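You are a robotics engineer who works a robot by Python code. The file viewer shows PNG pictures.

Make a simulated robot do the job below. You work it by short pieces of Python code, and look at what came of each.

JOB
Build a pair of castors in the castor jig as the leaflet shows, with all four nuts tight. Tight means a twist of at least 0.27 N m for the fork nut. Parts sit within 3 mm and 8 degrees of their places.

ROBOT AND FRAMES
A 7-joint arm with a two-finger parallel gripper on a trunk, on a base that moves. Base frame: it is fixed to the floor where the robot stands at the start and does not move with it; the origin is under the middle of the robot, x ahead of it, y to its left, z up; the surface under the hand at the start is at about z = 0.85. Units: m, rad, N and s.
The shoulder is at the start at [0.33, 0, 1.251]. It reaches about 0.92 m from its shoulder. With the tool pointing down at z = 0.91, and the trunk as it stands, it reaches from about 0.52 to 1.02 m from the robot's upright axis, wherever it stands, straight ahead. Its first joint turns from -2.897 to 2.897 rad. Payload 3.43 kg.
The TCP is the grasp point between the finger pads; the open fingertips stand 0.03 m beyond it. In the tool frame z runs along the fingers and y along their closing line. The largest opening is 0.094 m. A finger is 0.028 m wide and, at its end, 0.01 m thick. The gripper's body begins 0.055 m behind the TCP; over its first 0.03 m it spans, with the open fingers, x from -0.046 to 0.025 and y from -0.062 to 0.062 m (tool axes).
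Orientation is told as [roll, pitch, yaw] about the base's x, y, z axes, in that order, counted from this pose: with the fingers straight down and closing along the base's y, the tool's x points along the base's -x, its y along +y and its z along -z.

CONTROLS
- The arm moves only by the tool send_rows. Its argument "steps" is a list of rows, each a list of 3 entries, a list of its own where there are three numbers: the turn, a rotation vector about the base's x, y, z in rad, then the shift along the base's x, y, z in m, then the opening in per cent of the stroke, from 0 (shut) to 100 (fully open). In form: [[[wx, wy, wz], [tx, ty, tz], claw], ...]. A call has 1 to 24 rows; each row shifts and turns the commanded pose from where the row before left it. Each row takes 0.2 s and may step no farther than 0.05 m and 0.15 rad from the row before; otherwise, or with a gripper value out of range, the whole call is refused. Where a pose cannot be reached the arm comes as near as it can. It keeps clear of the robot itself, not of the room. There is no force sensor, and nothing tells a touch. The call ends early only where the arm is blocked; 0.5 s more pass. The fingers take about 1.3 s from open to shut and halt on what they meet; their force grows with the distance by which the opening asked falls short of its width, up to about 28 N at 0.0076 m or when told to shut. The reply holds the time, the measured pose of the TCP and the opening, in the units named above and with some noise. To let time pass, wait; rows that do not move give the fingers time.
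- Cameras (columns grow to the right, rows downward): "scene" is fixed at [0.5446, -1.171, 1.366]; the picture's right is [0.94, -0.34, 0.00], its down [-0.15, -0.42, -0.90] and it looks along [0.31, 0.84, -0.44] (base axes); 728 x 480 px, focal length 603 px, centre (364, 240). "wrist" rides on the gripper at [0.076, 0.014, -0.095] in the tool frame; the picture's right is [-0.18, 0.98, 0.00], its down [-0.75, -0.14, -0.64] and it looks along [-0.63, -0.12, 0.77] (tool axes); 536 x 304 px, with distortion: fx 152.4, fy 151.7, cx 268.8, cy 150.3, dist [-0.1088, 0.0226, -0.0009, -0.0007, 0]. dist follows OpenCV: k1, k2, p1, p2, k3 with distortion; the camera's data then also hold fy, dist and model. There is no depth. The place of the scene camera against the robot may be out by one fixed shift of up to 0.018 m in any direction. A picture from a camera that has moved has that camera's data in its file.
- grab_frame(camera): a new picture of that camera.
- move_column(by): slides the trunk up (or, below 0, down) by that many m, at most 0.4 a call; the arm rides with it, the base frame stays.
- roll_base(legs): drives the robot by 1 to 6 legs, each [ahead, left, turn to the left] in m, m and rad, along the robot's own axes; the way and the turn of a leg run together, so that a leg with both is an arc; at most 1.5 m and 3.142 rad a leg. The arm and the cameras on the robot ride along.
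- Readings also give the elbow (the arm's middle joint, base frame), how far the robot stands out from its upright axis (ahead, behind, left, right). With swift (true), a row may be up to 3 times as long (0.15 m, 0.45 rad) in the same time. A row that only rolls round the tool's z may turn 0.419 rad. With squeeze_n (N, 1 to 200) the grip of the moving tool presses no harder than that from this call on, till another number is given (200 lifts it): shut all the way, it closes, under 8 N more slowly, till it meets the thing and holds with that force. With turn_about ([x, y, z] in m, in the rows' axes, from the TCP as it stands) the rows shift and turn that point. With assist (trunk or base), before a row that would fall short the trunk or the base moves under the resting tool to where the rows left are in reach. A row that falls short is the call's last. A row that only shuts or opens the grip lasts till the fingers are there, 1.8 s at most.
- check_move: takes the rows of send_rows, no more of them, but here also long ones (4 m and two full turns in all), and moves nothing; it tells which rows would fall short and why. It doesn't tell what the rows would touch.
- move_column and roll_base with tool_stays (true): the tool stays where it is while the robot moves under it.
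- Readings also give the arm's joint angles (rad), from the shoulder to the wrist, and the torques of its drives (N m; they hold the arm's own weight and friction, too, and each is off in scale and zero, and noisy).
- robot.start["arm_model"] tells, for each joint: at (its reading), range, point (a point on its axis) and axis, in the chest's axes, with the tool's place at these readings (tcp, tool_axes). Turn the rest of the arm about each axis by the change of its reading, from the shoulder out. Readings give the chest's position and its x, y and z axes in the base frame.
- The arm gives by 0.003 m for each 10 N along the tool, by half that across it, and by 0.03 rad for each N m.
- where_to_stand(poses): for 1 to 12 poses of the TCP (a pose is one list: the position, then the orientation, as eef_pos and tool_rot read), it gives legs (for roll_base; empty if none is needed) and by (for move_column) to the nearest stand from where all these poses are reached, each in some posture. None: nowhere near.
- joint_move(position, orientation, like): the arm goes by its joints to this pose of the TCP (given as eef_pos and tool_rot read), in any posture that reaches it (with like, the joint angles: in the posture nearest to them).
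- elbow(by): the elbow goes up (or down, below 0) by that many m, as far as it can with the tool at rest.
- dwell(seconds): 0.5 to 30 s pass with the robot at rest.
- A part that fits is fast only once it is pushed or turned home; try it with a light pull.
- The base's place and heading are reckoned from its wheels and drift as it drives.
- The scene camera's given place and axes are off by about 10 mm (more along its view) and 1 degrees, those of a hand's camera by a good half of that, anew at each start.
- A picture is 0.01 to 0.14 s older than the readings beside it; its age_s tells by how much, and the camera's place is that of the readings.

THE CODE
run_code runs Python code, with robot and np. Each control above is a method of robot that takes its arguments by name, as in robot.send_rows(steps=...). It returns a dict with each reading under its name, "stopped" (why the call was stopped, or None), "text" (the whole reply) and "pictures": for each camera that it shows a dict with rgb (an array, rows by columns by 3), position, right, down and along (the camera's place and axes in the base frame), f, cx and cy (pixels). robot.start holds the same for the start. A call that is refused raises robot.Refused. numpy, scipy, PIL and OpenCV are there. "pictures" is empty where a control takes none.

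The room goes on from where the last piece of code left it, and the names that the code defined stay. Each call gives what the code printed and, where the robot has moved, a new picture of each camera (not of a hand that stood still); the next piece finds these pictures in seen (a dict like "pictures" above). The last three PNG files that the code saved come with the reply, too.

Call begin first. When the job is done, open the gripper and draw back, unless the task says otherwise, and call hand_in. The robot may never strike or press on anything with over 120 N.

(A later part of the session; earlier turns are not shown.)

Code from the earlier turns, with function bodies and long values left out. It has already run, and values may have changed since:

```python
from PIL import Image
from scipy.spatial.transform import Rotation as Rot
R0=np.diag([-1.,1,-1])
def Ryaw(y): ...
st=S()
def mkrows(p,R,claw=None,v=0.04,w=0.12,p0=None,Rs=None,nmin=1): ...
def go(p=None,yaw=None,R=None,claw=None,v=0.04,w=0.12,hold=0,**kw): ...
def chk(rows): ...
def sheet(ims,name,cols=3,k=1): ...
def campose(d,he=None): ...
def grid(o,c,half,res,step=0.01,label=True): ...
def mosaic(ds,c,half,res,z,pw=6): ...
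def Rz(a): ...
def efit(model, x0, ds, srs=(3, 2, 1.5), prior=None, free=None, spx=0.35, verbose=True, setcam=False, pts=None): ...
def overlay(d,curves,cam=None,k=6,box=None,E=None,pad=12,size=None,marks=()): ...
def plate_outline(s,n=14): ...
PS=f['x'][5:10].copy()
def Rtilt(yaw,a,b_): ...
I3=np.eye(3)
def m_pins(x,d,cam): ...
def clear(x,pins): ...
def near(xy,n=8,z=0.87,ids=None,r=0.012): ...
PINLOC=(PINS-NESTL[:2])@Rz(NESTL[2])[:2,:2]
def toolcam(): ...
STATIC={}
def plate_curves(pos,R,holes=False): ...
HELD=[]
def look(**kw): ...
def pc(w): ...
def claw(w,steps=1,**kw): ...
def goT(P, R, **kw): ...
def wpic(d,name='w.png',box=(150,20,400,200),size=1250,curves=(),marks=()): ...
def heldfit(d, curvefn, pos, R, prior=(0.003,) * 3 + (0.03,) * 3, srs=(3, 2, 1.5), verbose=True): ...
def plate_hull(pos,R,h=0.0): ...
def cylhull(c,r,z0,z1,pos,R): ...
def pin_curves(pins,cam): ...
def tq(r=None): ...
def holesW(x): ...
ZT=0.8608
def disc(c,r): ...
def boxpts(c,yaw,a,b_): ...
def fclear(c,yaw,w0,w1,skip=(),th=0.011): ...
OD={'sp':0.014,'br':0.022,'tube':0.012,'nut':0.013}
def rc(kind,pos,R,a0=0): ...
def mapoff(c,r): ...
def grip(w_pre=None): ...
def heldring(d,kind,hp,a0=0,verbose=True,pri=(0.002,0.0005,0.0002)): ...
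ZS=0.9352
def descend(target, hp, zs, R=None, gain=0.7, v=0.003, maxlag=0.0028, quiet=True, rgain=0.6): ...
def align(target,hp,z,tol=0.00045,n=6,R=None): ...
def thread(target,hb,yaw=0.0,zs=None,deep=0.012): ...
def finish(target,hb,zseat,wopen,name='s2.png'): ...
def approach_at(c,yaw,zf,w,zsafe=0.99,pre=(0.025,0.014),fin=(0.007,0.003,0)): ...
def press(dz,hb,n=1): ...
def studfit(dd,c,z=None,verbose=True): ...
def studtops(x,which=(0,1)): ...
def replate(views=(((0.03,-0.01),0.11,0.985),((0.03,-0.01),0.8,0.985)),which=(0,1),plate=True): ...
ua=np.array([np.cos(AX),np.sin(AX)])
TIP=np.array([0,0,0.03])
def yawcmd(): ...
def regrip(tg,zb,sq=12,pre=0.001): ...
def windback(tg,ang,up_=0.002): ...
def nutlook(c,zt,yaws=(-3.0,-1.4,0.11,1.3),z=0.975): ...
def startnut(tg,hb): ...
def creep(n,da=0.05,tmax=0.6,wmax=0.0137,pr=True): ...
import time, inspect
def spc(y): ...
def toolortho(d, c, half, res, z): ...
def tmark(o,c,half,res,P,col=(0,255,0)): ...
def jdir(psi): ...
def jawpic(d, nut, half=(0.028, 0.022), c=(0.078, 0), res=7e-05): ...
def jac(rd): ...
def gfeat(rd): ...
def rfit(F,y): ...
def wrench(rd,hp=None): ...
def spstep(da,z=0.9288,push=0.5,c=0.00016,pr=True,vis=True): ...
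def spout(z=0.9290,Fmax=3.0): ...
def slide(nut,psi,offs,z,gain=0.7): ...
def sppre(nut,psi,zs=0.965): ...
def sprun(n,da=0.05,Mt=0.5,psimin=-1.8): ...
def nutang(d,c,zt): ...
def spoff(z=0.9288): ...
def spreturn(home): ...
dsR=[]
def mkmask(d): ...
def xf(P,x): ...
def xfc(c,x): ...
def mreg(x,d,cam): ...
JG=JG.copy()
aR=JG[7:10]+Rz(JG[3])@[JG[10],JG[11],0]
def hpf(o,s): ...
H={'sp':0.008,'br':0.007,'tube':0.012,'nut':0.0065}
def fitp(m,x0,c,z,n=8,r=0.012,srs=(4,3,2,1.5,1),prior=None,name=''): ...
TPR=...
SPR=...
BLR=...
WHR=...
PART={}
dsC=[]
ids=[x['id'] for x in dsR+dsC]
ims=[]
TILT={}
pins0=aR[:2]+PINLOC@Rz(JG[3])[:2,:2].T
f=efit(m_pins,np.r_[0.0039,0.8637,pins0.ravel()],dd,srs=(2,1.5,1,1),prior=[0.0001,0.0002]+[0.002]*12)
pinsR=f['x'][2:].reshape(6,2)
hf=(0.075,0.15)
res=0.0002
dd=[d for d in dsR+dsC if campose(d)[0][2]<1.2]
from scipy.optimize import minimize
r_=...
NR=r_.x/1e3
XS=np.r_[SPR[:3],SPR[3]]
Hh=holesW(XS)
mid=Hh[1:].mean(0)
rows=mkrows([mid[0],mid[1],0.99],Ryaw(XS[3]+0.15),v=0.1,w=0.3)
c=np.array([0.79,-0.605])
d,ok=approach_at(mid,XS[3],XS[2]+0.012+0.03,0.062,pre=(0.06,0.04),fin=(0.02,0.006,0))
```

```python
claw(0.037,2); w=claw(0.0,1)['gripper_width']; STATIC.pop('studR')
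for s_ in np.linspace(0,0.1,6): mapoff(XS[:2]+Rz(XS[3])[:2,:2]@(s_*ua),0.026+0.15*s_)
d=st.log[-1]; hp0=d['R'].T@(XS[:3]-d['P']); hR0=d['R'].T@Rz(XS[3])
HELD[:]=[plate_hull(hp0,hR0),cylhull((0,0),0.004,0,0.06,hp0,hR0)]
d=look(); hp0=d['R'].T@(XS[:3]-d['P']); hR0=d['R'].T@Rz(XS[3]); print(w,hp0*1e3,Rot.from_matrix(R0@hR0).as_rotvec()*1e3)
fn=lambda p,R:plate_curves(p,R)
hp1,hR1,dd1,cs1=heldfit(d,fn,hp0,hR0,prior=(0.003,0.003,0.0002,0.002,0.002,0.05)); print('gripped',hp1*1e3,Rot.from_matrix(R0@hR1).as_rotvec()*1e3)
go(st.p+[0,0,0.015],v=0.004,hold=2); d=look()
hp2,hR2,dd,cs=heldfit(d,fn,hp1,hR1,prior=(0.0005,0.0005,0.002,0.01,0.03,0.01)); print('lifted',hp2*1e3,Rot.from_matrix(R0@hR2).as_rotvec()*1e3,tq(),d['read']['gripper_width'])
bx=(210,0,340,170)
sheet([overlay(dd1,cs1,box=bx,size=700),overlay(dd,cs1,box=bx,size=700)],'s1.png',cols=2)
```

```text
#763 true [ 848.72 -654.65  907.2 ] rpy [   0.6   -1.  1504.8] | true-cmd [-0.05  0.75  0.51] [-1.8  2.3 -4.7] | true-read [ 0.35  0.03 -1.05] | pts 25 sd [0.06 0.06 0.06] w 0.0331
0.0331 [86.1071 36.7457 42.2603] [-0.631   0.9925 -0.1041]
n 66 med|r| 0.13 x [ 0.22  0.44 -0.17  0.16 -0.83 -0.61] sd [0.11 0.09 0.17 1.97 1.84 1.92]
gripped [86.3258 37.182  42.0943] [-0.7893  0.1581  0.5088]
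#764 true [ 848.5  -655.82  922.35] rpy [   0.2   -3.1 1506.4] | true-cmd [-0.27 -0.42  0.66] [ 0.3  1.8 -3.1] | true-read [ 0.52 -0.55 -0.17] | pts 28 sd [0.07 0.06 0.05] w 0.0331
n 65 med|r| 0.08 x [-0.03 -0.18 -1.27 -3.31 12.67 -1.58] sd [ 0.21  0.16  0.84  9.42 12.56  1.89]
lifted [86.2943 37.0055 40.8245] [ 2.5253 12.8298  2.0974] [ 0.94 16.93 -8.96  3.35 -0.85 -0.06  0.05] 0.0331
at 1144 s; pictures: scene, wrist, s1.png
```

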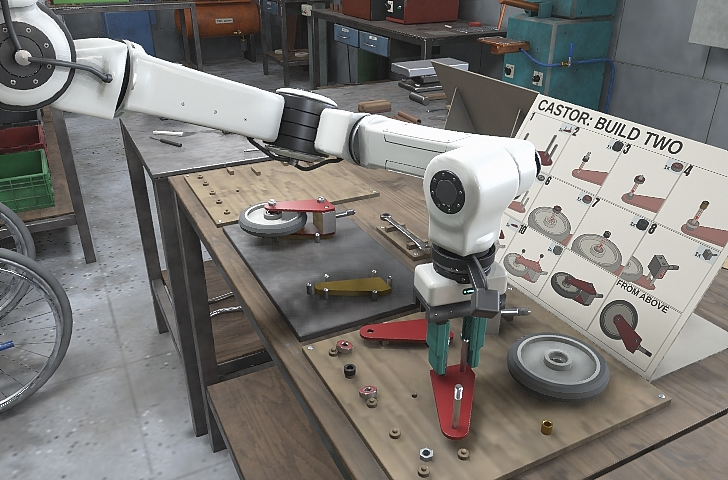

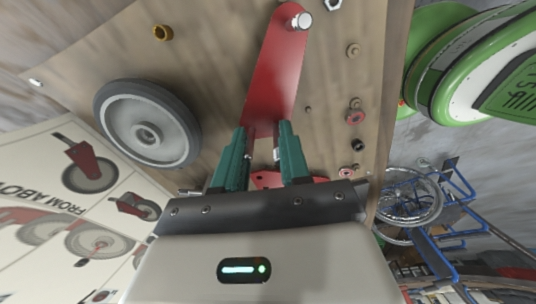

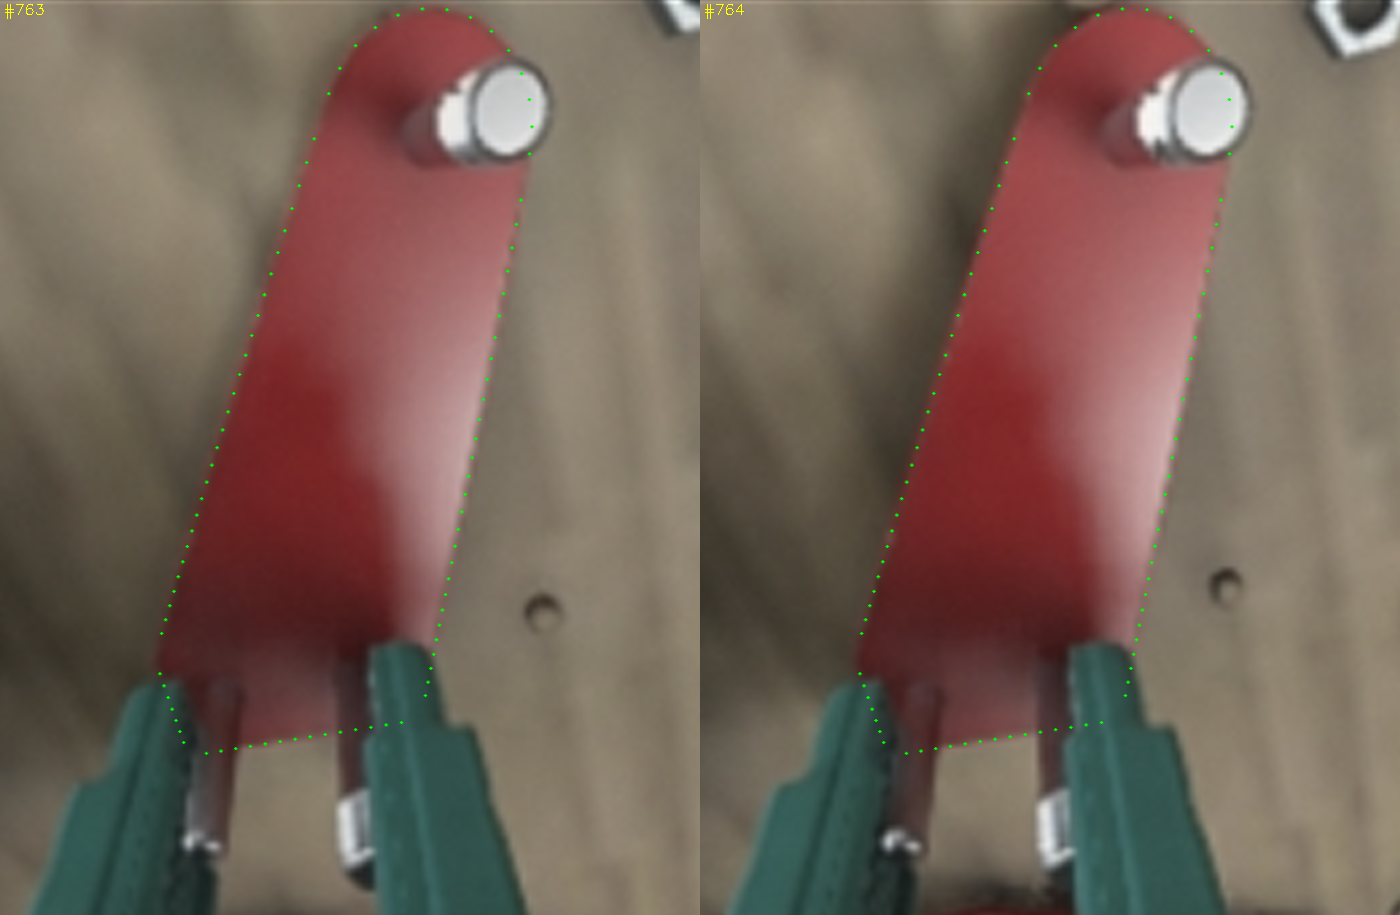

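```python
hpS,hRS=hp1,hR1
NRp=np.array([0.76355,-0.38985]); yR=0.1055
Rt=Rz(yR)@hRS.T; cl=np.array([0.045,-0.02,0]); hb=hpS+hRS@cl; tg=NRp+(Rz(yR)@cl)[:2]
go([st.p[0],st.p[1],1.0],v=0.015)
P=np.r_[tg,0.955]-Rt@hb; goT(P,Rt,v=0.025,w=0.1,hold=1); d=look()
d,ok=descend(tg,hb,[0.915,0.897,0.890],R=Rt,gain=0.9,v=0.008,rgain=0.9)
d,ok=align(tg,hb,0.888,R=Rt,tol=0.0004)
def platepose(d,hp,hR):
    p=d['P']+d['R']@hp; R=d['R']@hR; y=np.arctan2(R[1,0],R[0,0]); print('  plate',(p*1e3).round(2),'yaw %.4f'%y,'axis',(R[:,2]*1e3).round(0),'clear',(clear(np.r_[p[:2],y],pinsR)*1e3).round(2)); return p,y
platepose(d,hpS,hRS)
hp2,hR2,dd,cs=heldfit(d,fn,hpS,hRS,prior=(0.0005,0.0005,0.0005,0.005,0.005,0.01)); platepose(d,hp2,hR2)
wpic(d,curves=pin_curves(pinsR,campose(d))+plate_curves(d['P']+d['R']@hpS,d['R']@hRS),box=(180,0,370,170),size=1100)
```

```text
#765 true [ 852.82 -416.36  998.62] rpy [ -1.2   4.2 107.2] | true-cmd [-0.74  1.04  2.2 ] [-2.2  5.9 -0.8] | true-read [-0.24  0.17 -0.21] | pts 10 sd [0.13 0.09 0.14] w 0.0331
   (fix far from reading [0.2 1.1 2.2] - retry)
  z 915.0 (aim 915.0) err [ 0.19 -0.71] rpy [ -5.  -4. 108.] tq [15.6  -9.12  2.28 -0.76  0.   -0.02] w 0.0331
  z 896.1 (aim 897.0) err [-0.79  0.9 ] rpy [  7.  -1. 110.] tq [15.68 -9.05  2.02 -0.84 -0.04  0.05] w 0.0331
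  z 889.8 (aim 890.0) err [0.78 0.06] rpy [ -2.   2. 110.] tq [15.21 -9.01  2.53 -0.74 -0.06 -0.03] w 0.0331
  z 888.4 (aim 888.0) err [ 0.52 -0.12] rpy [ -3.   1. 109.] tq [15.1  -8.87  2.32 -0.78 -0.02  0.04] w 0.0331
  z 888.1 (aim 888.0) err [-0.33 -0.71] rpy [ -2.   2. 108.] tq [15.14 -8.97  2.47 -0.85 -0.09  0.04] w 0.0331
  z 887.8 (aim 888.0) err [0.28 0.18] rpy [ -2.   2. 109.] tq [15.18 -8.89  2.86 -0.77 -0.16 -0.02] w 0.0331
  plate [ 763.77 -389.86  887.83] yaw 0.1096 axis [   2.    3. 1000.] clear [5.02 4.51 4.69 4.01 4.98 4.33]
n 65 med|r| 0.08 x [ 0.27 -0.01 -0.37 -0.15 -0.21 -1.63] sd [0.15 0.12 0.33 4.83 4.13 1.89]
  plate [ 763.5 -389.9  888.2] yaw 0.1112 axis [   2.    3. 1000.] clear [4.77 4.57 4.56 3.95 4.96 4.54]
at 1154 s; pictures: scene, wrist, w.png
```

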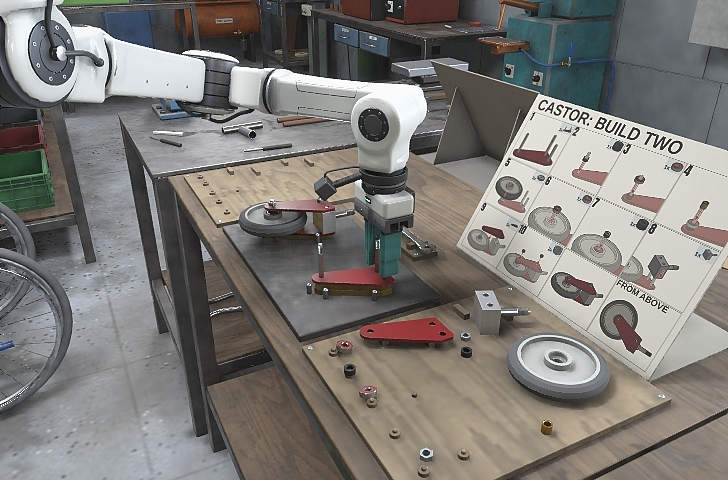

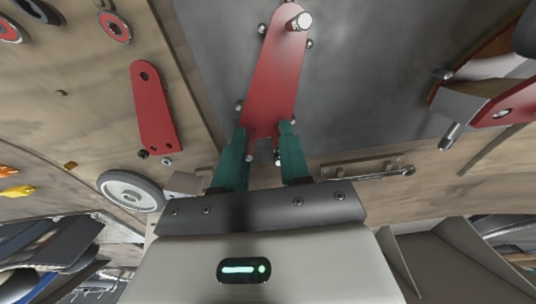

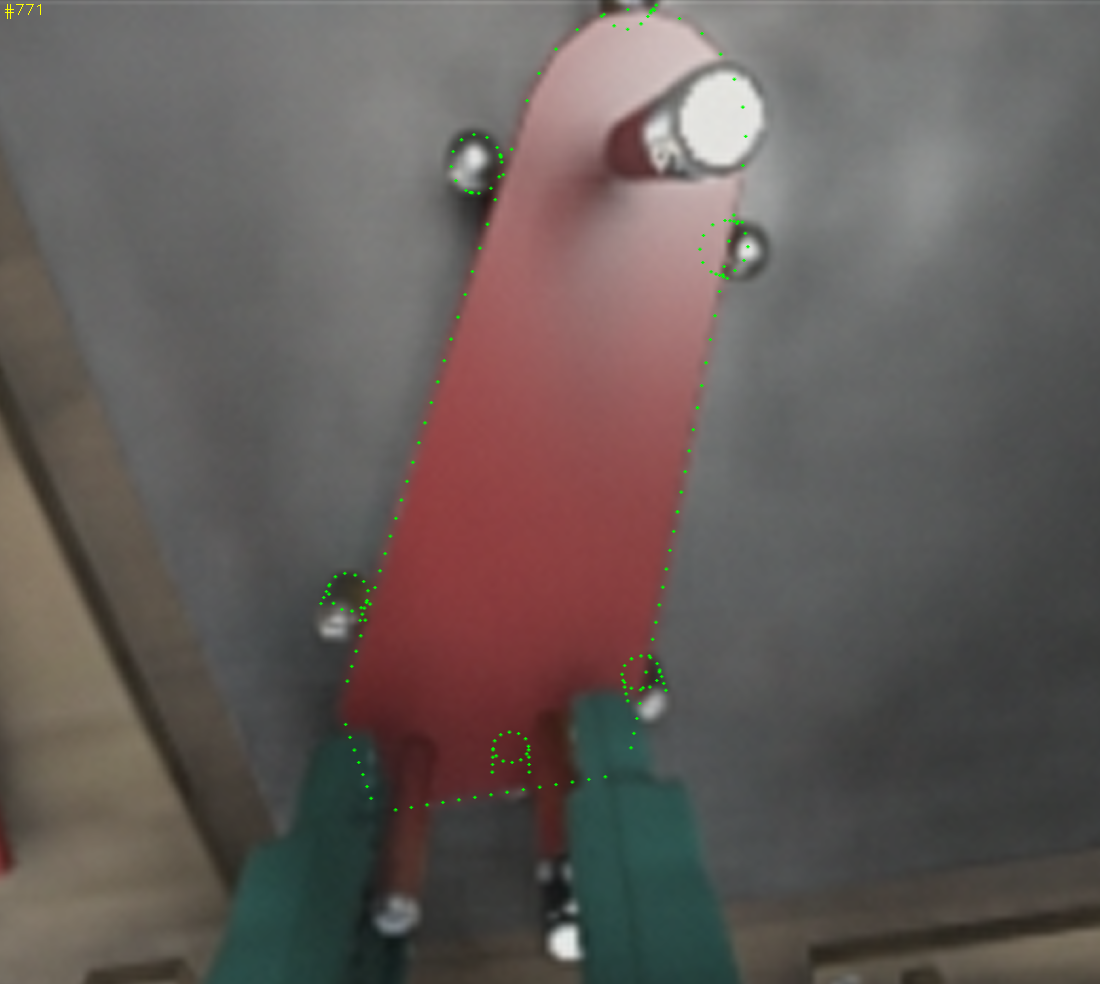

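```python
go(R=Rz(-0.004)@st.R,hold=1); d=look(quiet=True)
for z in (0.8855,0.883,0.8805,0.878,0.8765):
    d,ok=descend(tg,hb,[z],gain=0.5,v=0.0015,maxlag=0.0022); hp2,hR2,dd,cs=heldfit(d,fn,hpS,hRS,prior=(0.0005,0.0005,0.002,0.01,0.03,0.01),verbose=False); platepose(d,hp2,hR2)
    if not ok: break
wpic(d,curves=plate_curves(d['P']+d['R']@hpS,d['R']@hRS),box=(180,0,370,170),size=1100)
```

```text
z 885.5 (aim 885.5) err [0.54 0.2 ] rpy [ -2.   1. 110.] tq [15.15 -8.82  3.03 -0.76 -0.01 -0.01] w 0.0331
  plate [ 764.01 -390.02  887.  ] yaw 0.1116 axis [  16.    4. 1000.] clear [5.29 4.6  4.67 3.96 5.1  4.03]
  z 883.3 (aim 883.0) err [-0.22  0.11] rpy [ -1.   2. 108.] tq [15.04 -9.01  2.42 -0.88 -0.02  0.04] w 0.0331
  plate [ 763.33 -390.09  885.03] yaw 0.1106 axis [  19.    3. 1000.] clear [4.62 4.79 4.31 4.22 4.67 4.74]
  z 880.8 (aim 880.5) err [-0.26  0.69] rpy [ -2.   1. 107.] tq [14.97 -9.03  2.41 -0.88 -0.12  0.04] w 0.0331
  plate [ 763.28 -389.44  882.31] yaw 0.1094 axis [  15.    3. 1000.] clear [4.5  4.17 4.87 3.68 5.15 4.77]
  z 877.8 (aim 878.0) err [-0.81  0.18] rpy [ -1.   2. 108.] tq [14.78 -8.94  2.62 -0.9  -0.13  0.05] w 0.0331
  plate [ 762.76 -389.96  879.36] yaw 0.1096 axis [  15.    2. 1000.] clear [4.03 4.77 4.18 4.27 4.47 5.34]
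  z 877.3 (aim 876.5) err [-0.22  0.17] rpy [  0.   2. 107.] tq [15.27 -8.25  2.54 -0.6   0.12  0.06] w 0.0331
  plate [ 763.36 -389.96  878.56] yaw 0.1095 axis [  13.    0. 1000.] clear [4.63 4.67 4.44 4.18 4.71 4.75]
at 1159 s; pictures: scene, wrist, w.png
```

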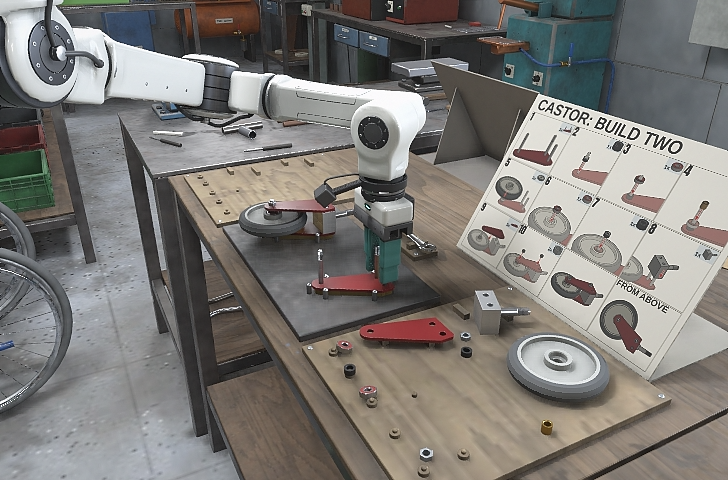

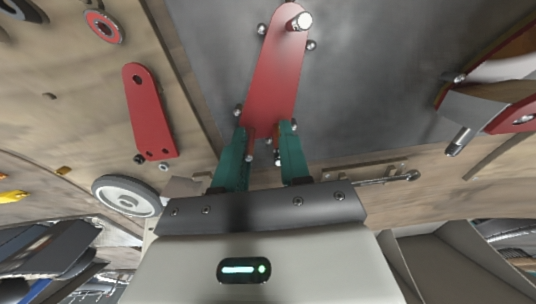

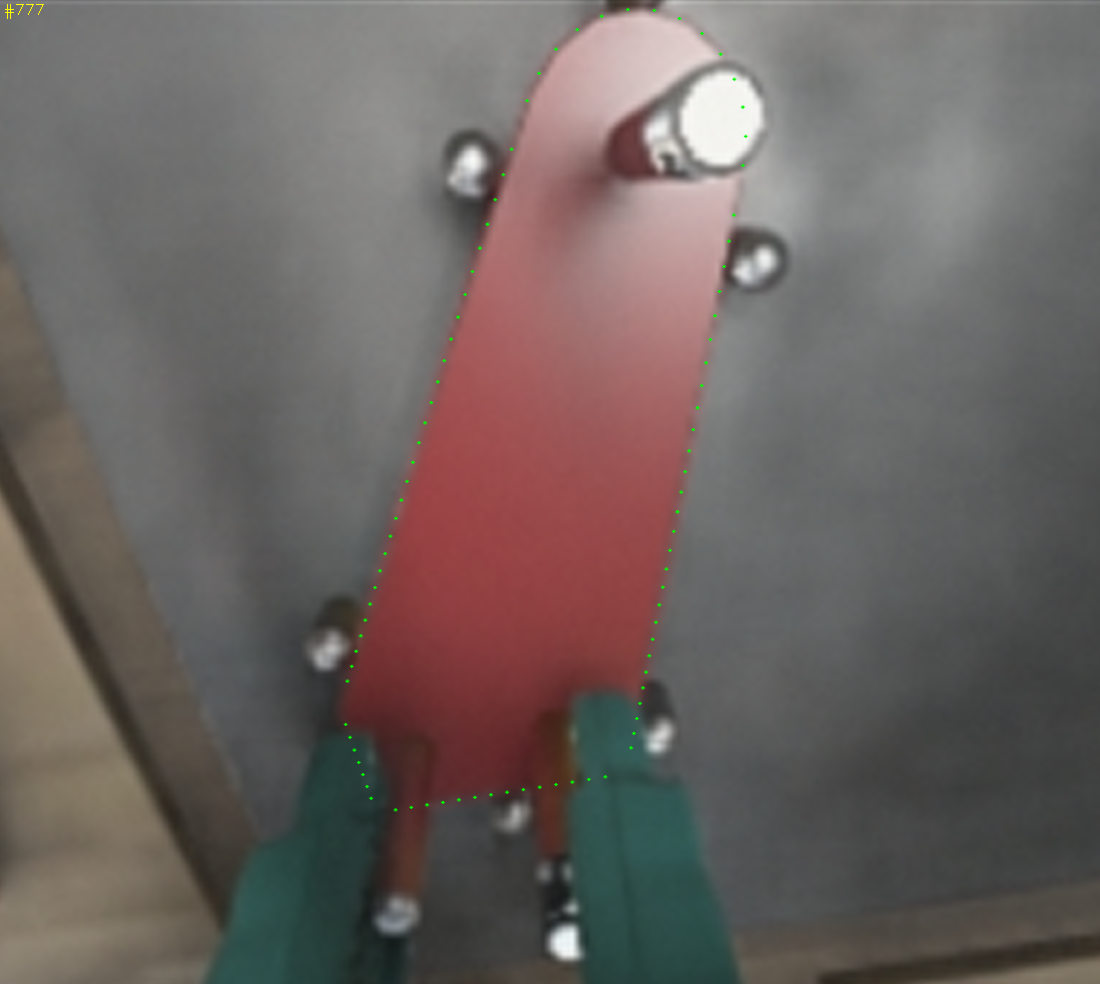

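```python
claw(0.038,2); claw(0.055,1); HELD[:]=[]
go([st.p[0],st.p[1],0.985],v=0.012,hold=1)
CUR=dict(name='plateR',x=np.r_[NRp,0.877,0.108],sbox=(300,225,420,310))
STATIC.pop('padR',None)
for s_ in np.linspace(0,0.1,6): mapoff(NRp+Rz(yR)[:2,:2]@(s_*ua),0.026+0.15*s_)
Hh,dd=replate(views=(((0.075,-0.03),0.11,0.985),((0.03,-0.01),0.11,0.985),((0.03,-0.01),1.3,0.985),((0.05,-0.02),-1.4,0.985),((0.05,-0.02),-3.0,0.985)))
f=efit(lambda x,d,cam:plate_curves(x[:3],Rtilt(*x[3:6])),np.r_[CUR['x'],0,0],dd,free=(0.0003,0.0001)); print('clear',clear(CUR['x'][[0,1,3]],pinsR)*1e3)
studfit(dd,Hh[0]); studfit(dd,Hh[1])
sheet([overlay(d,STATIC['plateR']+studtops(CUR['x']),size=520,pad=10) for d in dd],'a.png',cols=3)
```

```text
plate moved [[-0.06, 0.51], [-0.17, -0.14], [-0.37, -0.16]] studs [[763.49, -389.34], [850.47, -404.69], [853.08, -430.55]]
n 433 med|r| 0.13 x [ 763.53 -389.47  877.65  103.16   -0.54    1.21] sd [0.09 0.08 0.26 0.99 6.55 4.25]
clear [4.6973 4.1298 4.9702 4.3337 4.5751 4.8659]
   stud in #778 [-0.11  0.15] n 20
   stud in #779 [0.07 0.29] n 20
   stud in #780 [-0.23 -0.3 ] n 20
   stud in #781 [-0.03 -0.27] n 20
   stud in #782 [0.07 0.04] n 20
   stud in #778 [-0.03 -0.11] n 20
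   stud in #779 [0.2  0.02] n 20
   stud in #780 [-0.37 -0.4 ] n 20
   stud in #781 [-0.25 -0.37] n 20
   stud in #782 [-0.03 -0.1 ] n 20
at 1176 s; pictures: scene, wrist, a.png
```

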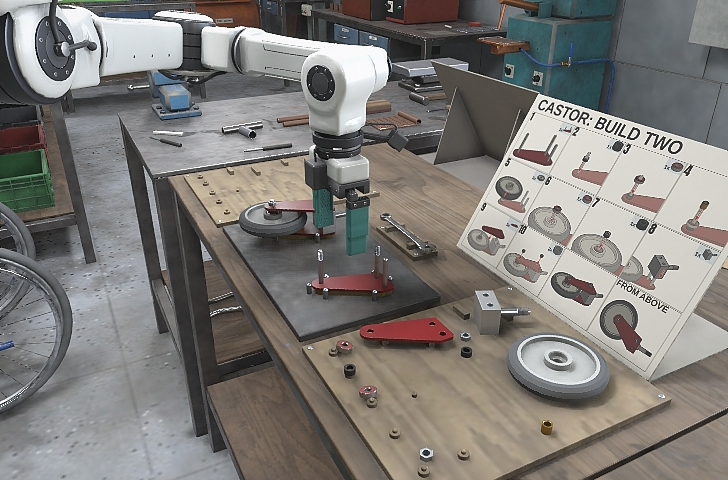

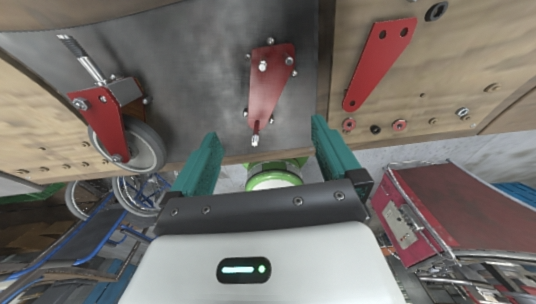

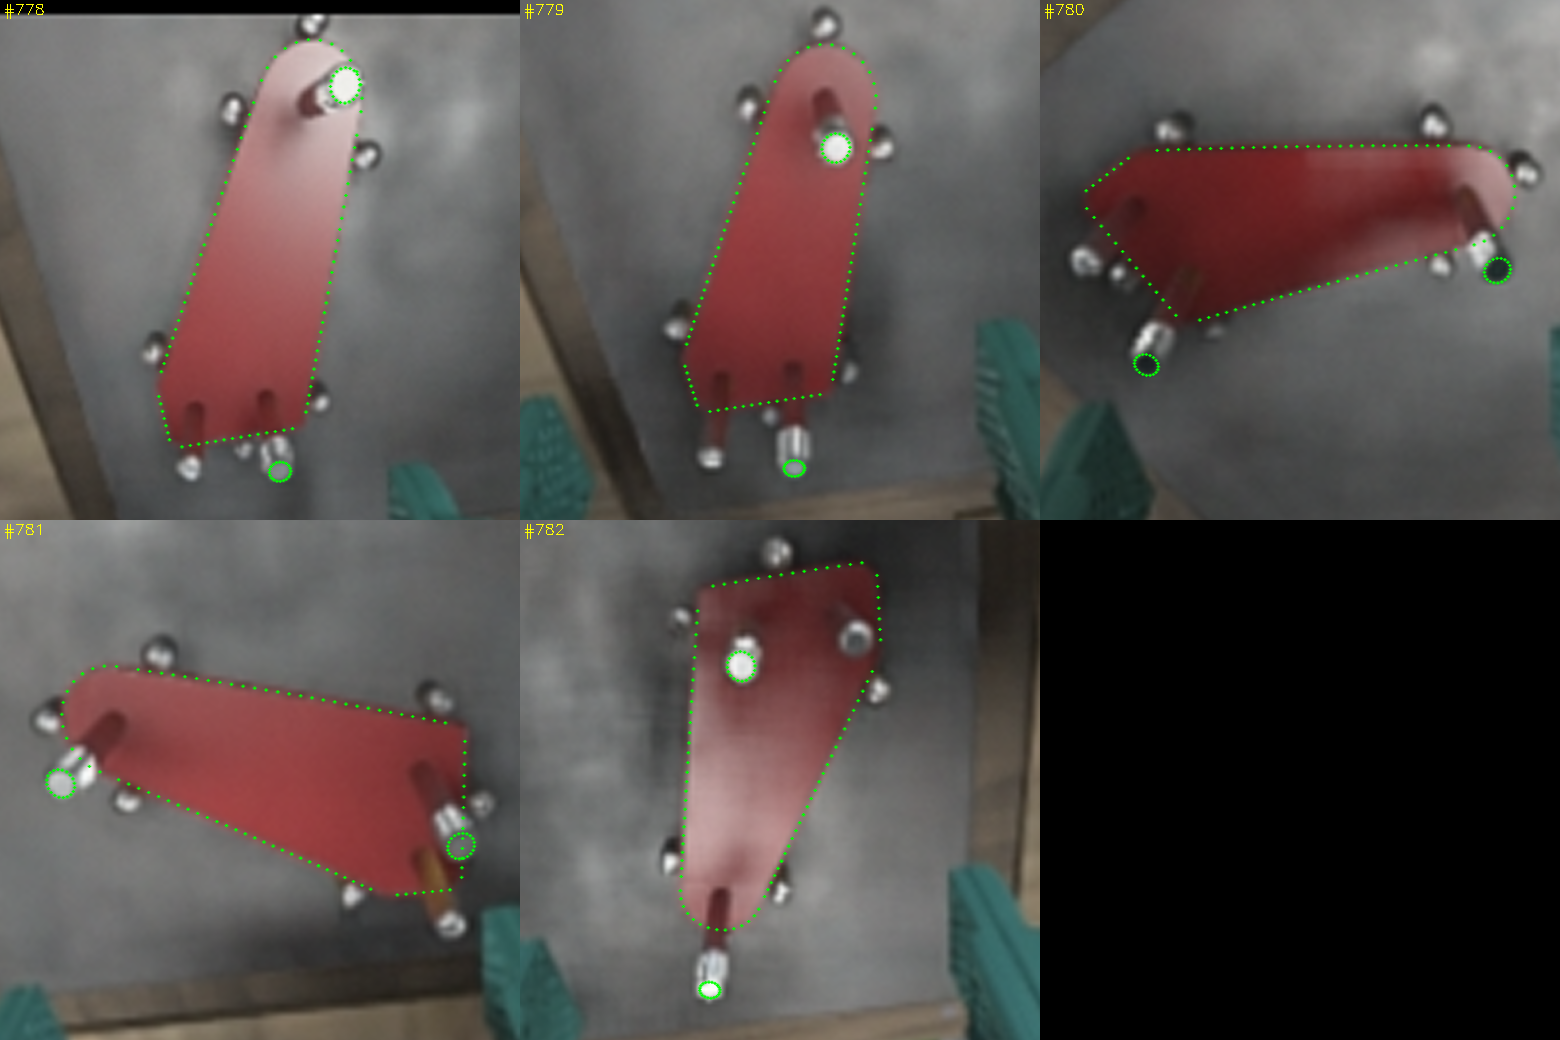

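```python
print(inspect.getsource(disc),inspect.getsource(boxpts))
OBS={k:disc(PART[k][:2],OD[k.rstrip('0123456789R')]/2+(0.001 if 'nut' in k else 0)) for k in PART}
OBS['top']=plate_outline(PS)[0]@Rz(TPR[3])[:2,:2].T+TPR[:2]; OBS['wheel']=disc(WHR[:2],0.059); OBS['block']=boxpts(BLR[:2],BLR[3],0.013,0.025)
for i,p in enumerate([(0.731,-0.544),(0.742,-0.653),(0.748,-0.708),(0.754,-0.766),(0.805,-0.762),(0.796,-0.657)]): OBS['peg%d'%i]=disc(np.array(p),0.0068)
def kindof(k): return k.rstrip('0123456789R')
def approachR(k,yaw,tip=0.0015,extra=0.009,zsafe=0.99,dxy=(0,0),ztop=None):
    kind=kindof(k); Rk=TILT.get(k,I3) if kind=='br' else I3; ax=Rk[:,2]; R=Rk@Ryaw(yaw)
    top_=np.r_[PART[k][:2]+np.array(dxy),ztop or ZT+H[kind]]; Pf=top_+ax*(-H[kind]+tip+0.03); CUR['top']=np.r_[PART[k][:2],top_[2]]; CUR['Rk']=Rk
    if st.p[2]<zsafe-0.003: go([st.p[0],st.p[1],zsafe],v=0.02)
    P=Pf+ax*0.04
    if abs(yaw-yawcmd())>2.8: goT([(P[0]+st.p[0])/2,(P[1]+st.p[1])/2,zsafe],Ryaw((yaw+yawcmd())/2))
    goT([P[0],P[1],zsafe],R,claw=pc(OD[kind]+extra)); goT(P,R,v=0.02,hold=1); d=look(quiet=True)
    for s in (0.025,0.014): P=Pf+ax*s; d,ok=descend(P,np.zeros(3),[P[2]],R=R,gain=0.9,v=0.008,rgain=0.9)
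    x=PART[k]; f=efit(lambda x_,d,cam:rc(kind,[x_[0],x_[1],top_[2]],Rk,x_[2]),[x[0],x[1],x[5]],st.log[-2:],srs=(2,1.2,1),prior=[0.002,0.002,0.2 if kind=='nut' else 0],verbose=False)
    print('  refit moved',((f['x'][:2]-x[:2])*1e3).round(2),'ang',f['x'][2].round(3))
    if np.linalg.norm(f['x'][:2]-x[:2])>0.0012: print('PART MOVED?'); return d,False
    STATIC.pop(k,None)
    for s in (0.007,0.003,0):
        P=Pf+ax*s; d,ok=descend(P,np.zeros(3),[P[2]],R=R,gain=0.6 if ax[2]>0.999 else 0.85,v=0.004,maxlag=0.0025)
        if not ok: break
    return d,ok
def takeupR(k,lift=0.02):
    kind=kindof(k)
    w=grip(OD[kind]+0.003+(0.0 if st.claw>pc(OD[kind]+0.0065) else -0.002)); d=look(quiet=True); dg=d
    hp=d['R'].T@(CUR['top']-d['P']); print('width',w,'expected',hp*1e3,'axis in tool',(d['R'].T@CUR['Rk'][:,2]).round(3)); hp[1]=0.0001
    mapoff(PART[k],OD[kind]/2+0.009); OBS.pop(k,None); STATIC.pop(k,None)
    HELD[:]=[cylhull((0,0),OD[kind]/2,-H[kind],0,hp,R0)]
    go(st.p+CUR['Rk'][:,2]*lift,v=0.006,hold=1); d=look(quiet=True)
    hp2,dd,cs,f=heldring(d,kind,hp,a0=np.pi/2); print('held',hp2*1e3,'w',d['read']['gripper_width'])
    bx=(238,105,292,159)
    sheet([overlay(st.log[-3],[],box=bx,size=500),overlay(dg,[],box=bx,size=500),overlay(dd,cs,box=bx,size=500)],'s1.png')
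    return hp,hp2
print(fclear(PART['sp1R'][:2],0.0,0.015,0.024,skip=('sp1R',)))
d,ok=approachR('sp1R',0.0,tip=0.003,ztop=0.8737)
if ok: hp0,hp2=takeupR('sp1R')
```

```text
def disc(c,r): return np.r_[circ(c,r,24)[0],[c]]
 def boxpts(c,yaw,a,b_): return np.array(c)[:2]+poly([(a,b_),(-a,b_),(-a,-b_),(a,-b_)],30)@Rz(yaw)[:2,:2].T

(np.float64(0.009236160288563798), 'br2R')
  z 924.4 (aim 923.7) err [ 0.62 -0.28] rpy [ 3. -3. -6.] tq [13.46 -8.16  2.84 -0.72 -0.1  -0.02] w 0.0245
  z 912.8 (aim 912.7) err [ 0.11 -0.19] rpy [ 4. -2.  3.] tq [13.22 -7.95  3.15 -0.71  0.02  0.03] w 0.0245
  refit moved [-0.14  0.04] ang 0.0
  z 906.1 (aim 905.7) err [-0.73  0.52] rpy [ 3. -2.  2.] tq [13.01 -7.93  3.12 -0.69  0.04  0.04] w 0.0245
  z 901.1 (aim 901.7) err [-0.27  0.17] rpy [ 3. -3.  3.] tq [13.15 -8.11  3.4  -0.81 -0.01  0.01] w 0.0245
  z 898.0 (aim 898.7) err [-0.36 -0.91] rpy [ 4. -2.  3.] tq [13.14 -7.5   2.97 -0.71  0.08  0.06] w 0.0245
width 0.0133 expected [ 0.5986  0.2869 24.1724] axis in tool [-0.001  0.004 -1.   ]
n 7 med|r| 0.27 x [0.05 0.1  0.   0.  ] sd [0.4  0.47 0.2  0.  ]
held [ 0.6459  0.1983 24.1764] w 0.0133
at 1191 s; pictures: scene, wrist, s1.png
```

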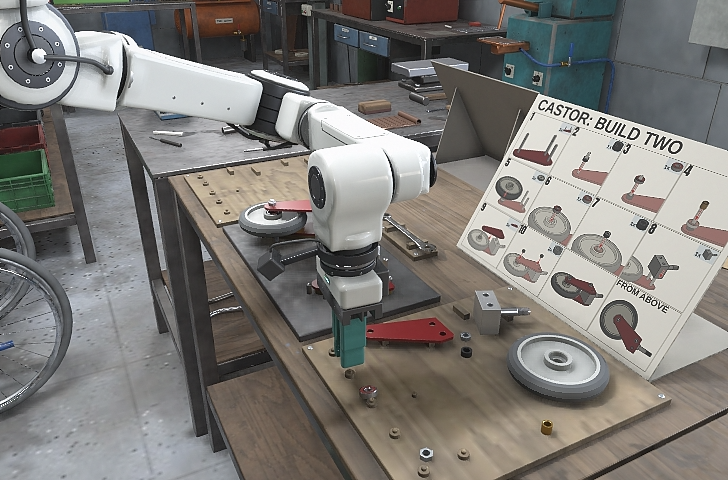

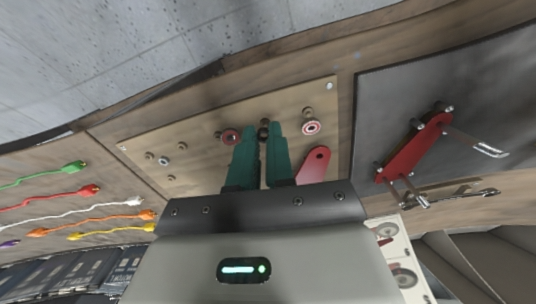

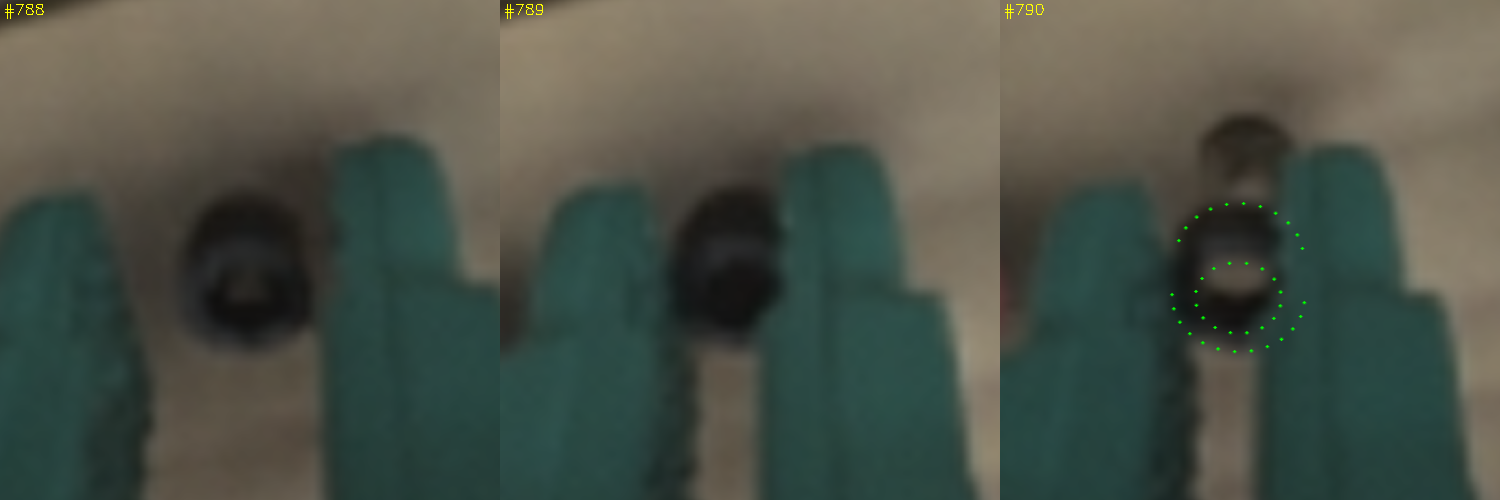

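```python
A_=holesW(CUR['x'])[0]; hb=np.array([0.00062,0.00015,hp0[2]+H['sp']])
d,ok=thread(A_,hb); print(ok)
if ok: d,ok=finish(A_,hb,0.8793,0.021); print(ok)
```

```text
z 950.7 (aim 951.2) err [ 0.1  -0.98] rpy [ 2. -2.  2.] tq [13.86 -8.32  1.53 -0.81 -0.13  0.06] w 0.0133
  z 944.0 (aim 944.2) err [1.28 0.08] rpy [ 2. -2.  3.] tq [13.19 -7.82  2.16 -0.68 -0.07 -0.03] w 0.0133
  z 938.6 (aim 939.2) err [ 0.07 -0.67] rpy [ 2. -2.  2.] tq [13.29 -7.84  1.64 -0.72  0.03  0.06] w 0.0133
  z 939.0 (aim 938.2) err [-0.16  0.26] rpy [ 2. -3.  3.] tq [13.66 -8.04  2.28 -0.79 -0.01  0.05] w 0.0133
aligned True
  z 934.0 (aim 934.2) err [0.5  0.97] rpy [ 2. -2.  2.] tq [13.45 -8.08  1.5  -0.64 -0.08  0.02] w 0.0133
  z 931.3 (aim 931.2) err [0.51 0.05] rpy [ 2. -2.  2.] tq [13.17 -7.86  1.87 -0.74  0.01  0.03] w 0.0133
  z 927.2 (aim 927.2) err [1.11 0.35] rpy [ 2. -1.  2.] tq [13.11 -7.97  2.08 -0.63  0.06  0.03] w 0.0133
  z 923.2 (aim 923.2) err [ 0.78 -0.66] rpy [ 1. -1.  2.] tq [13.02 -7.79  1.89 -0.62  0.16  0.05] w 0.0133
True
  z 912.7 (aim 913.0) err [ 0.43 -0.43] rpy [ 1. -2.  2.] tq [13.21 -7.78  2.55 -0.7   0.03  0.  ] w 0.0133
  z 903.2 (aim 902.8) err [-0.08 -0.1 ] rpy [ 2. -2.  2.] tq [12.9  -7.81  2.69 -0.67  0.06  0.04] w 0.0133
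  z 892.8 (aim 892.5) err [-0.22  0.86] rpy [ 2. -1.  3.] tq [12.87 -7.71  2.62 -0.71  0.03  0.03] w 0.0133
  z 880.5 (aim 882.3) err [-0.56  0.96] rpy [ 1. -2.  2.] tq [12.78 -7.8   2.91 -0.72  0.02  0.04] w 0.0133
  z 880.0 (aim 879.8) err [0.04 0.04] rpy [ 1. -1.  2.] tq [12.95 -8.01  2.75 -0.68 -0.03 -0.02] w 0.0133
True
at 1209 s; pictures: scene, wrist, s1.png, s2.png
```

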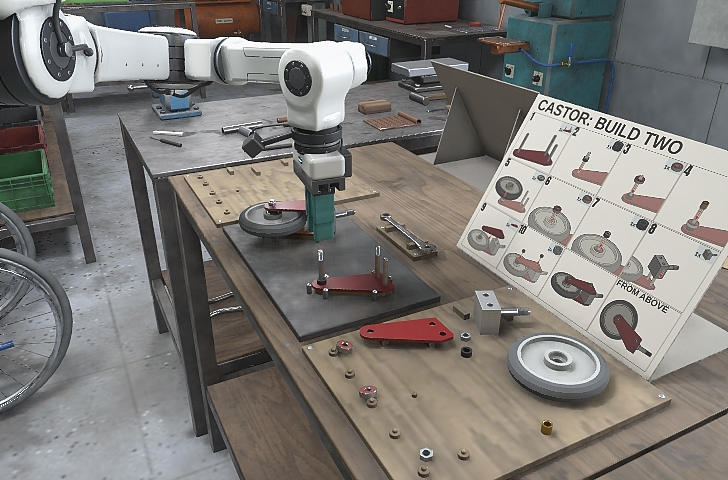

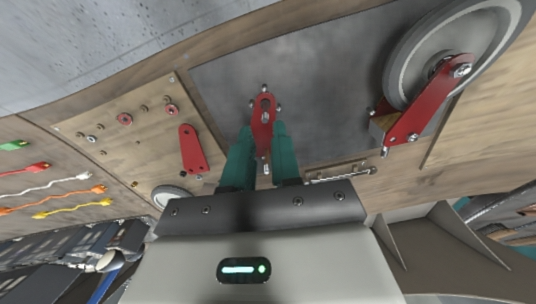

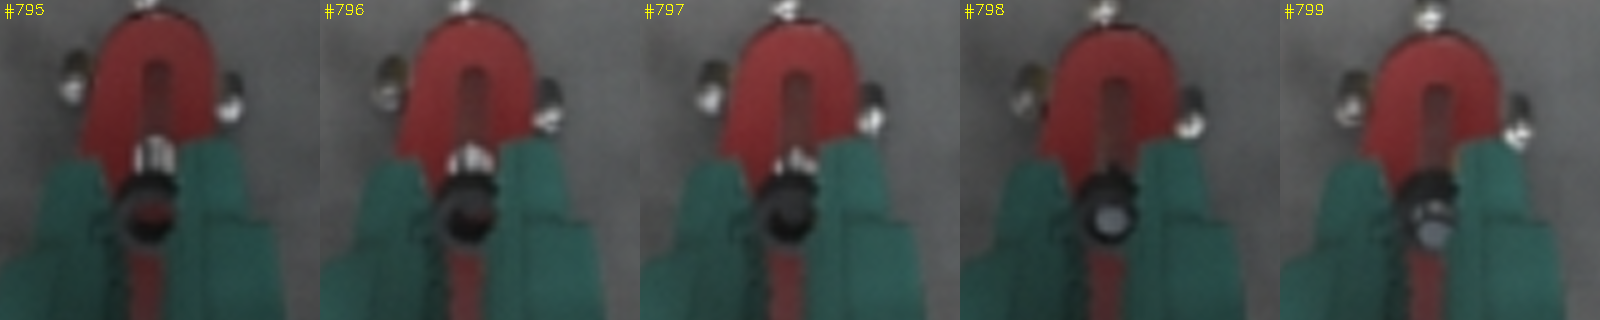

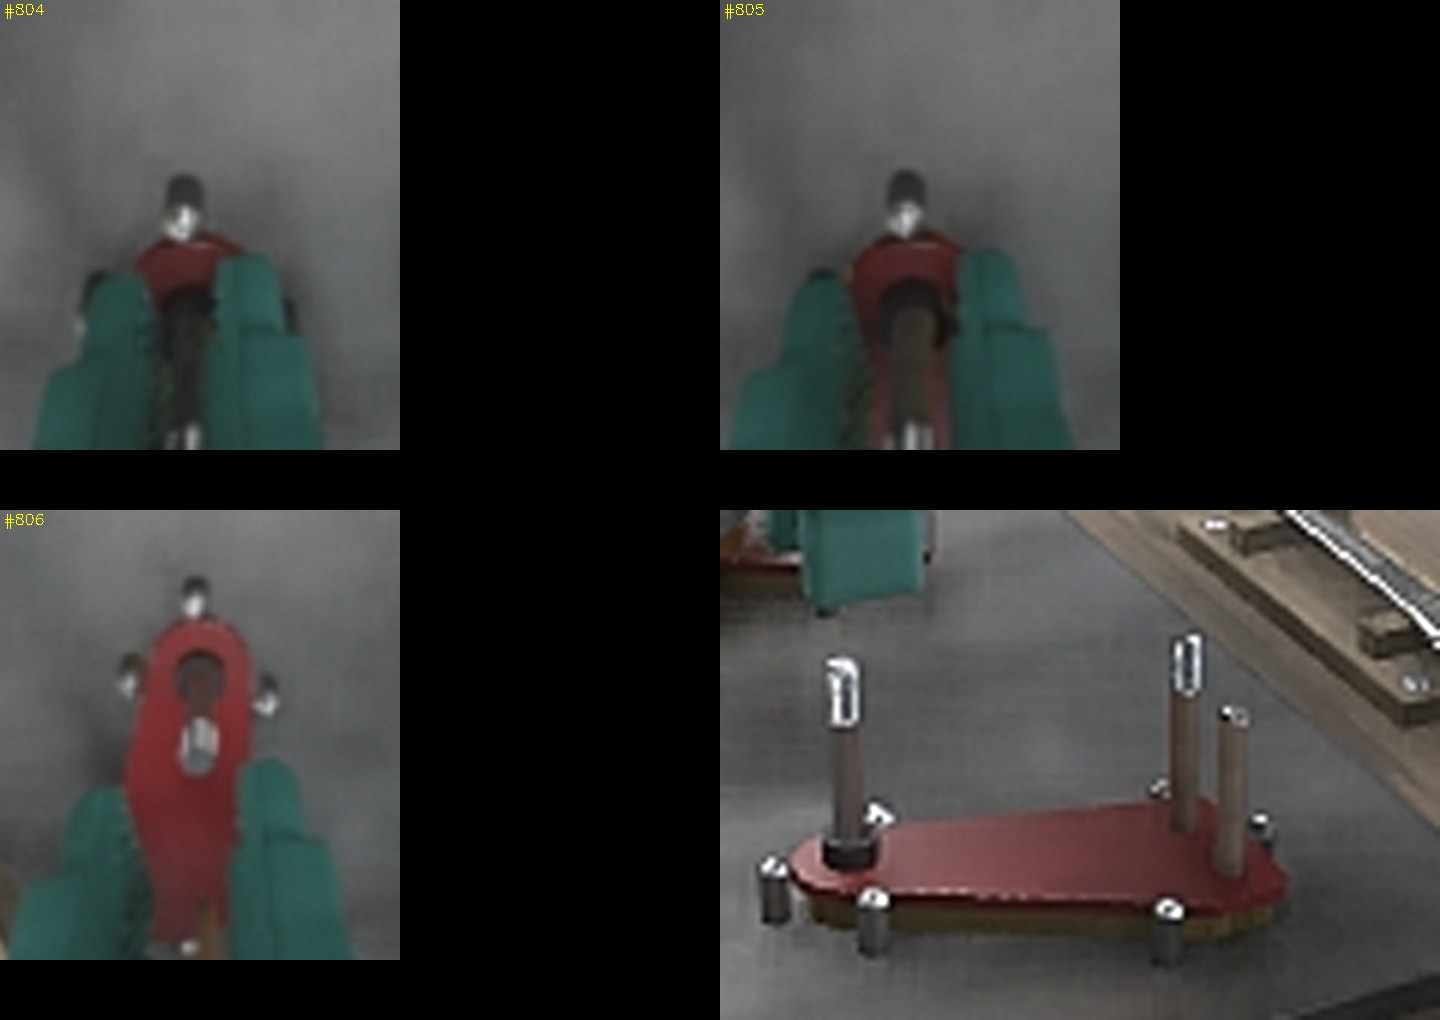

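```python
for k in ('br1R','br2R'):
    ax=TILT[k][:,2].copy(); a=np.arctan2(ax[1],ax[0]); TILT[k]=Rot.from_rotvec(0.258*np.array([-np.sin(a),np.cos(a),0])).as_matrix(); print(k,a)
print(fclear(PART['br1R'][:2],0.116,0.022,0.031,skip=('br1R',)))
d,ok=approachR('br1R',0.116,tip=0.0027,ztop=0.8702)
print(ok); wpic(d,curves=rc('br',CUR['top'],CUR['Rk']),box=(215,85,315,165),size=1000)
```

```text
br1R 0.11613263621238688
br2R 1.5637524717316738
(np.float64(0.004754834175805972), 'peg0')
  z 919.7 (aim 919.2) err [ 0.23 -1.34] rpy [ -1. 256. 111.] tq [14.55 -8.11  3.45 -0.84 -0.22 -0.03] w 0.0310
  z 908.6 (aim 908.6) err [0.36 0.19] rpy [ -0. 255. 111.] tq [13.69 -8.08  3.14 -0.93 -0.1   0.04] w 0.0310
  refit moved [-0.08  0.15] ang 0.0
  z 902.3 (aim 901.8) err [-0.37  0.51] rpy [  1. 254. 111.] tq [13.65 -8.11  3.79 -0.88 -0.05  0.  ] w 0.0310
  z 896.9 (aim 898.0) err [-0.45  0.19] rpy [  1. 255. 112.] tq [13.59 -7.97  3.76 -0.9  -0.05 -0.04] w 0.0310
  z 894.8 (aim 895.0) err [-0.32 -0.32] rpy [  1. 256. 111.] tq [13.52 -7.82  3.44 -0.93 -0.06  0.03] w 0.0310
True
at 1215 s; pictures: scene, wrist, w.png
```

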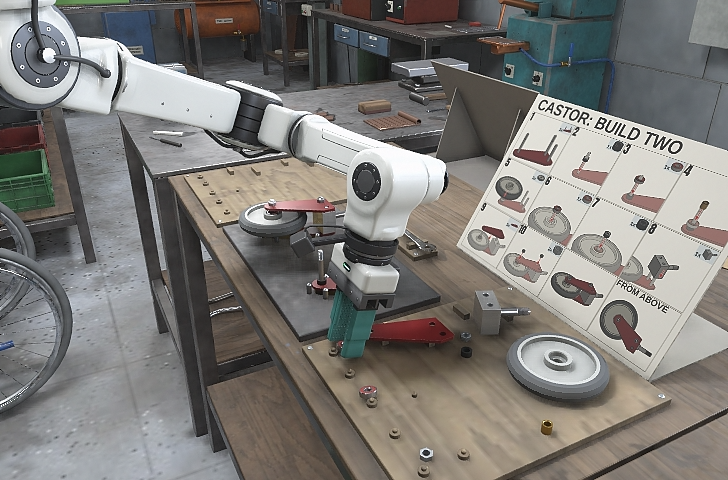

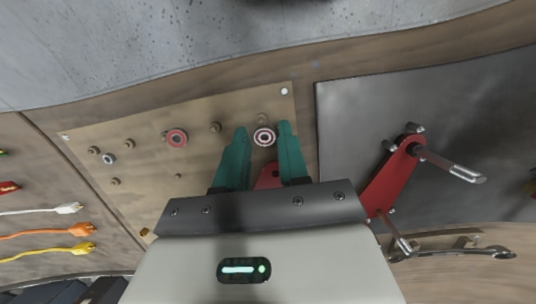

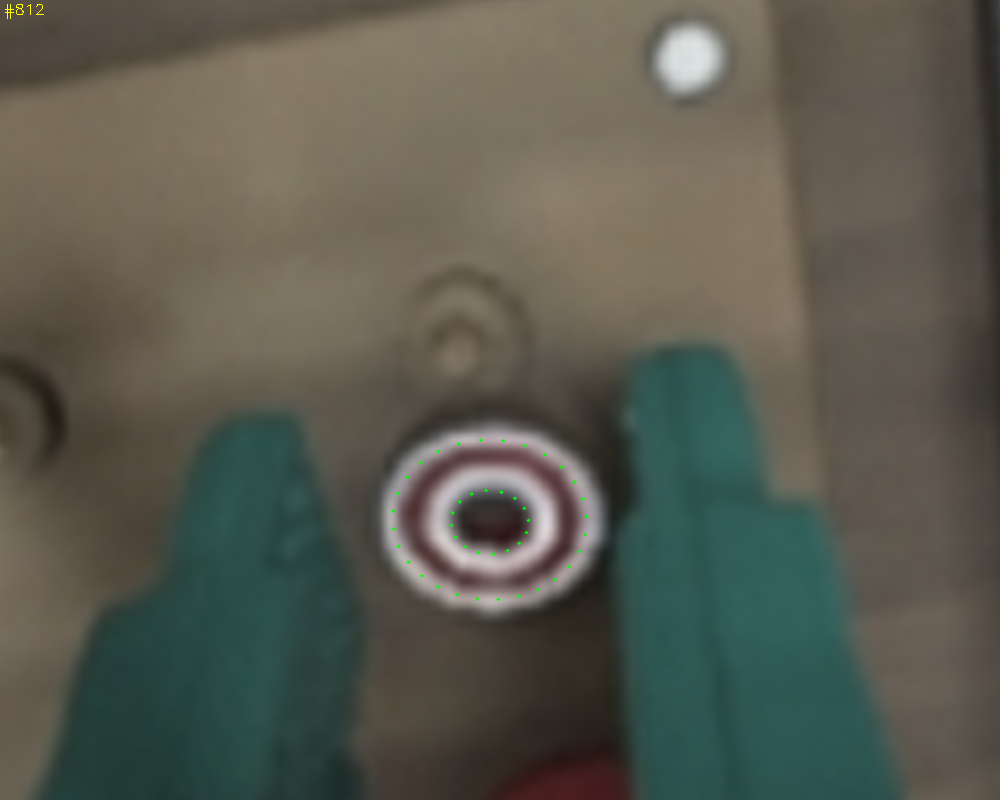

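```python
def heldtilt(ds,kind,hp):
    dd=[dict(d,cam=toolcam()) for d in ds]
    m=lambda x,d_,cam:[dict(c,held=True) for c in rc(kind,np.array(hp)+x[:3],Rot.from_rotvec([x[3],x[4],0]).as_matrix()@R0)]
    f=efit(m,np.zeros(5),dd,srs=(1.5,1,1),prior=[0.002,0.0005,0.0003,0.01,0.1]); return f['x']
hp0,hp2=takeupR('br1R')
go([st.p[0],st.p[1],0.96],v=0.015); go(yaw=0,hold=1); d=look()
x=heldtilt([d,st.log[-2]],'br',hp0)
hp3,dd,cs,f=heldring(d,'br',hp0); print(hp3*1e3)
Image.fromarray(overlay(dd,cs,box=(238,105,292,159),size=700)).save('w.png')
```

```text
width 0.0204 expected [ 0.2335  0.5942 25.0769] axis in tool [-0.002  0.001 -1.   ]
n 30 med|r| 0.30 x [-0.12  0.06  0.01  0.  ] sd [0.19 0.15 0.2  0.  ]
held [ 0.1163  0.1556 25.083 ] w 0.0204
#815 true [ 761.57 -541.02  961.25] rpy [-2.7  1.2 -0. ] | true-cmd [-1.18 -0.48  1.25] [-2.7  1.2 -0. ] | true-read [ 0.1  -0.29  0.03] | pts 20 sd [0.1  0.12 0.08] w 0.0204
n 55 med|r| 0.21 x [-0.16 -0.11 -0.03  0.2  35.23] sd [ 0.22  0.12  0.3   9.79 24.47]
n 25 med|r| 0.20 x [-0.26 -0.22 -0.01  0.  ] sd [0.18 0.14 0.2  0.  ]
[-0.0238 -0.1171 25.0655]
at 1220 s; pictures: scene, wrist, s1.png, w.png
```

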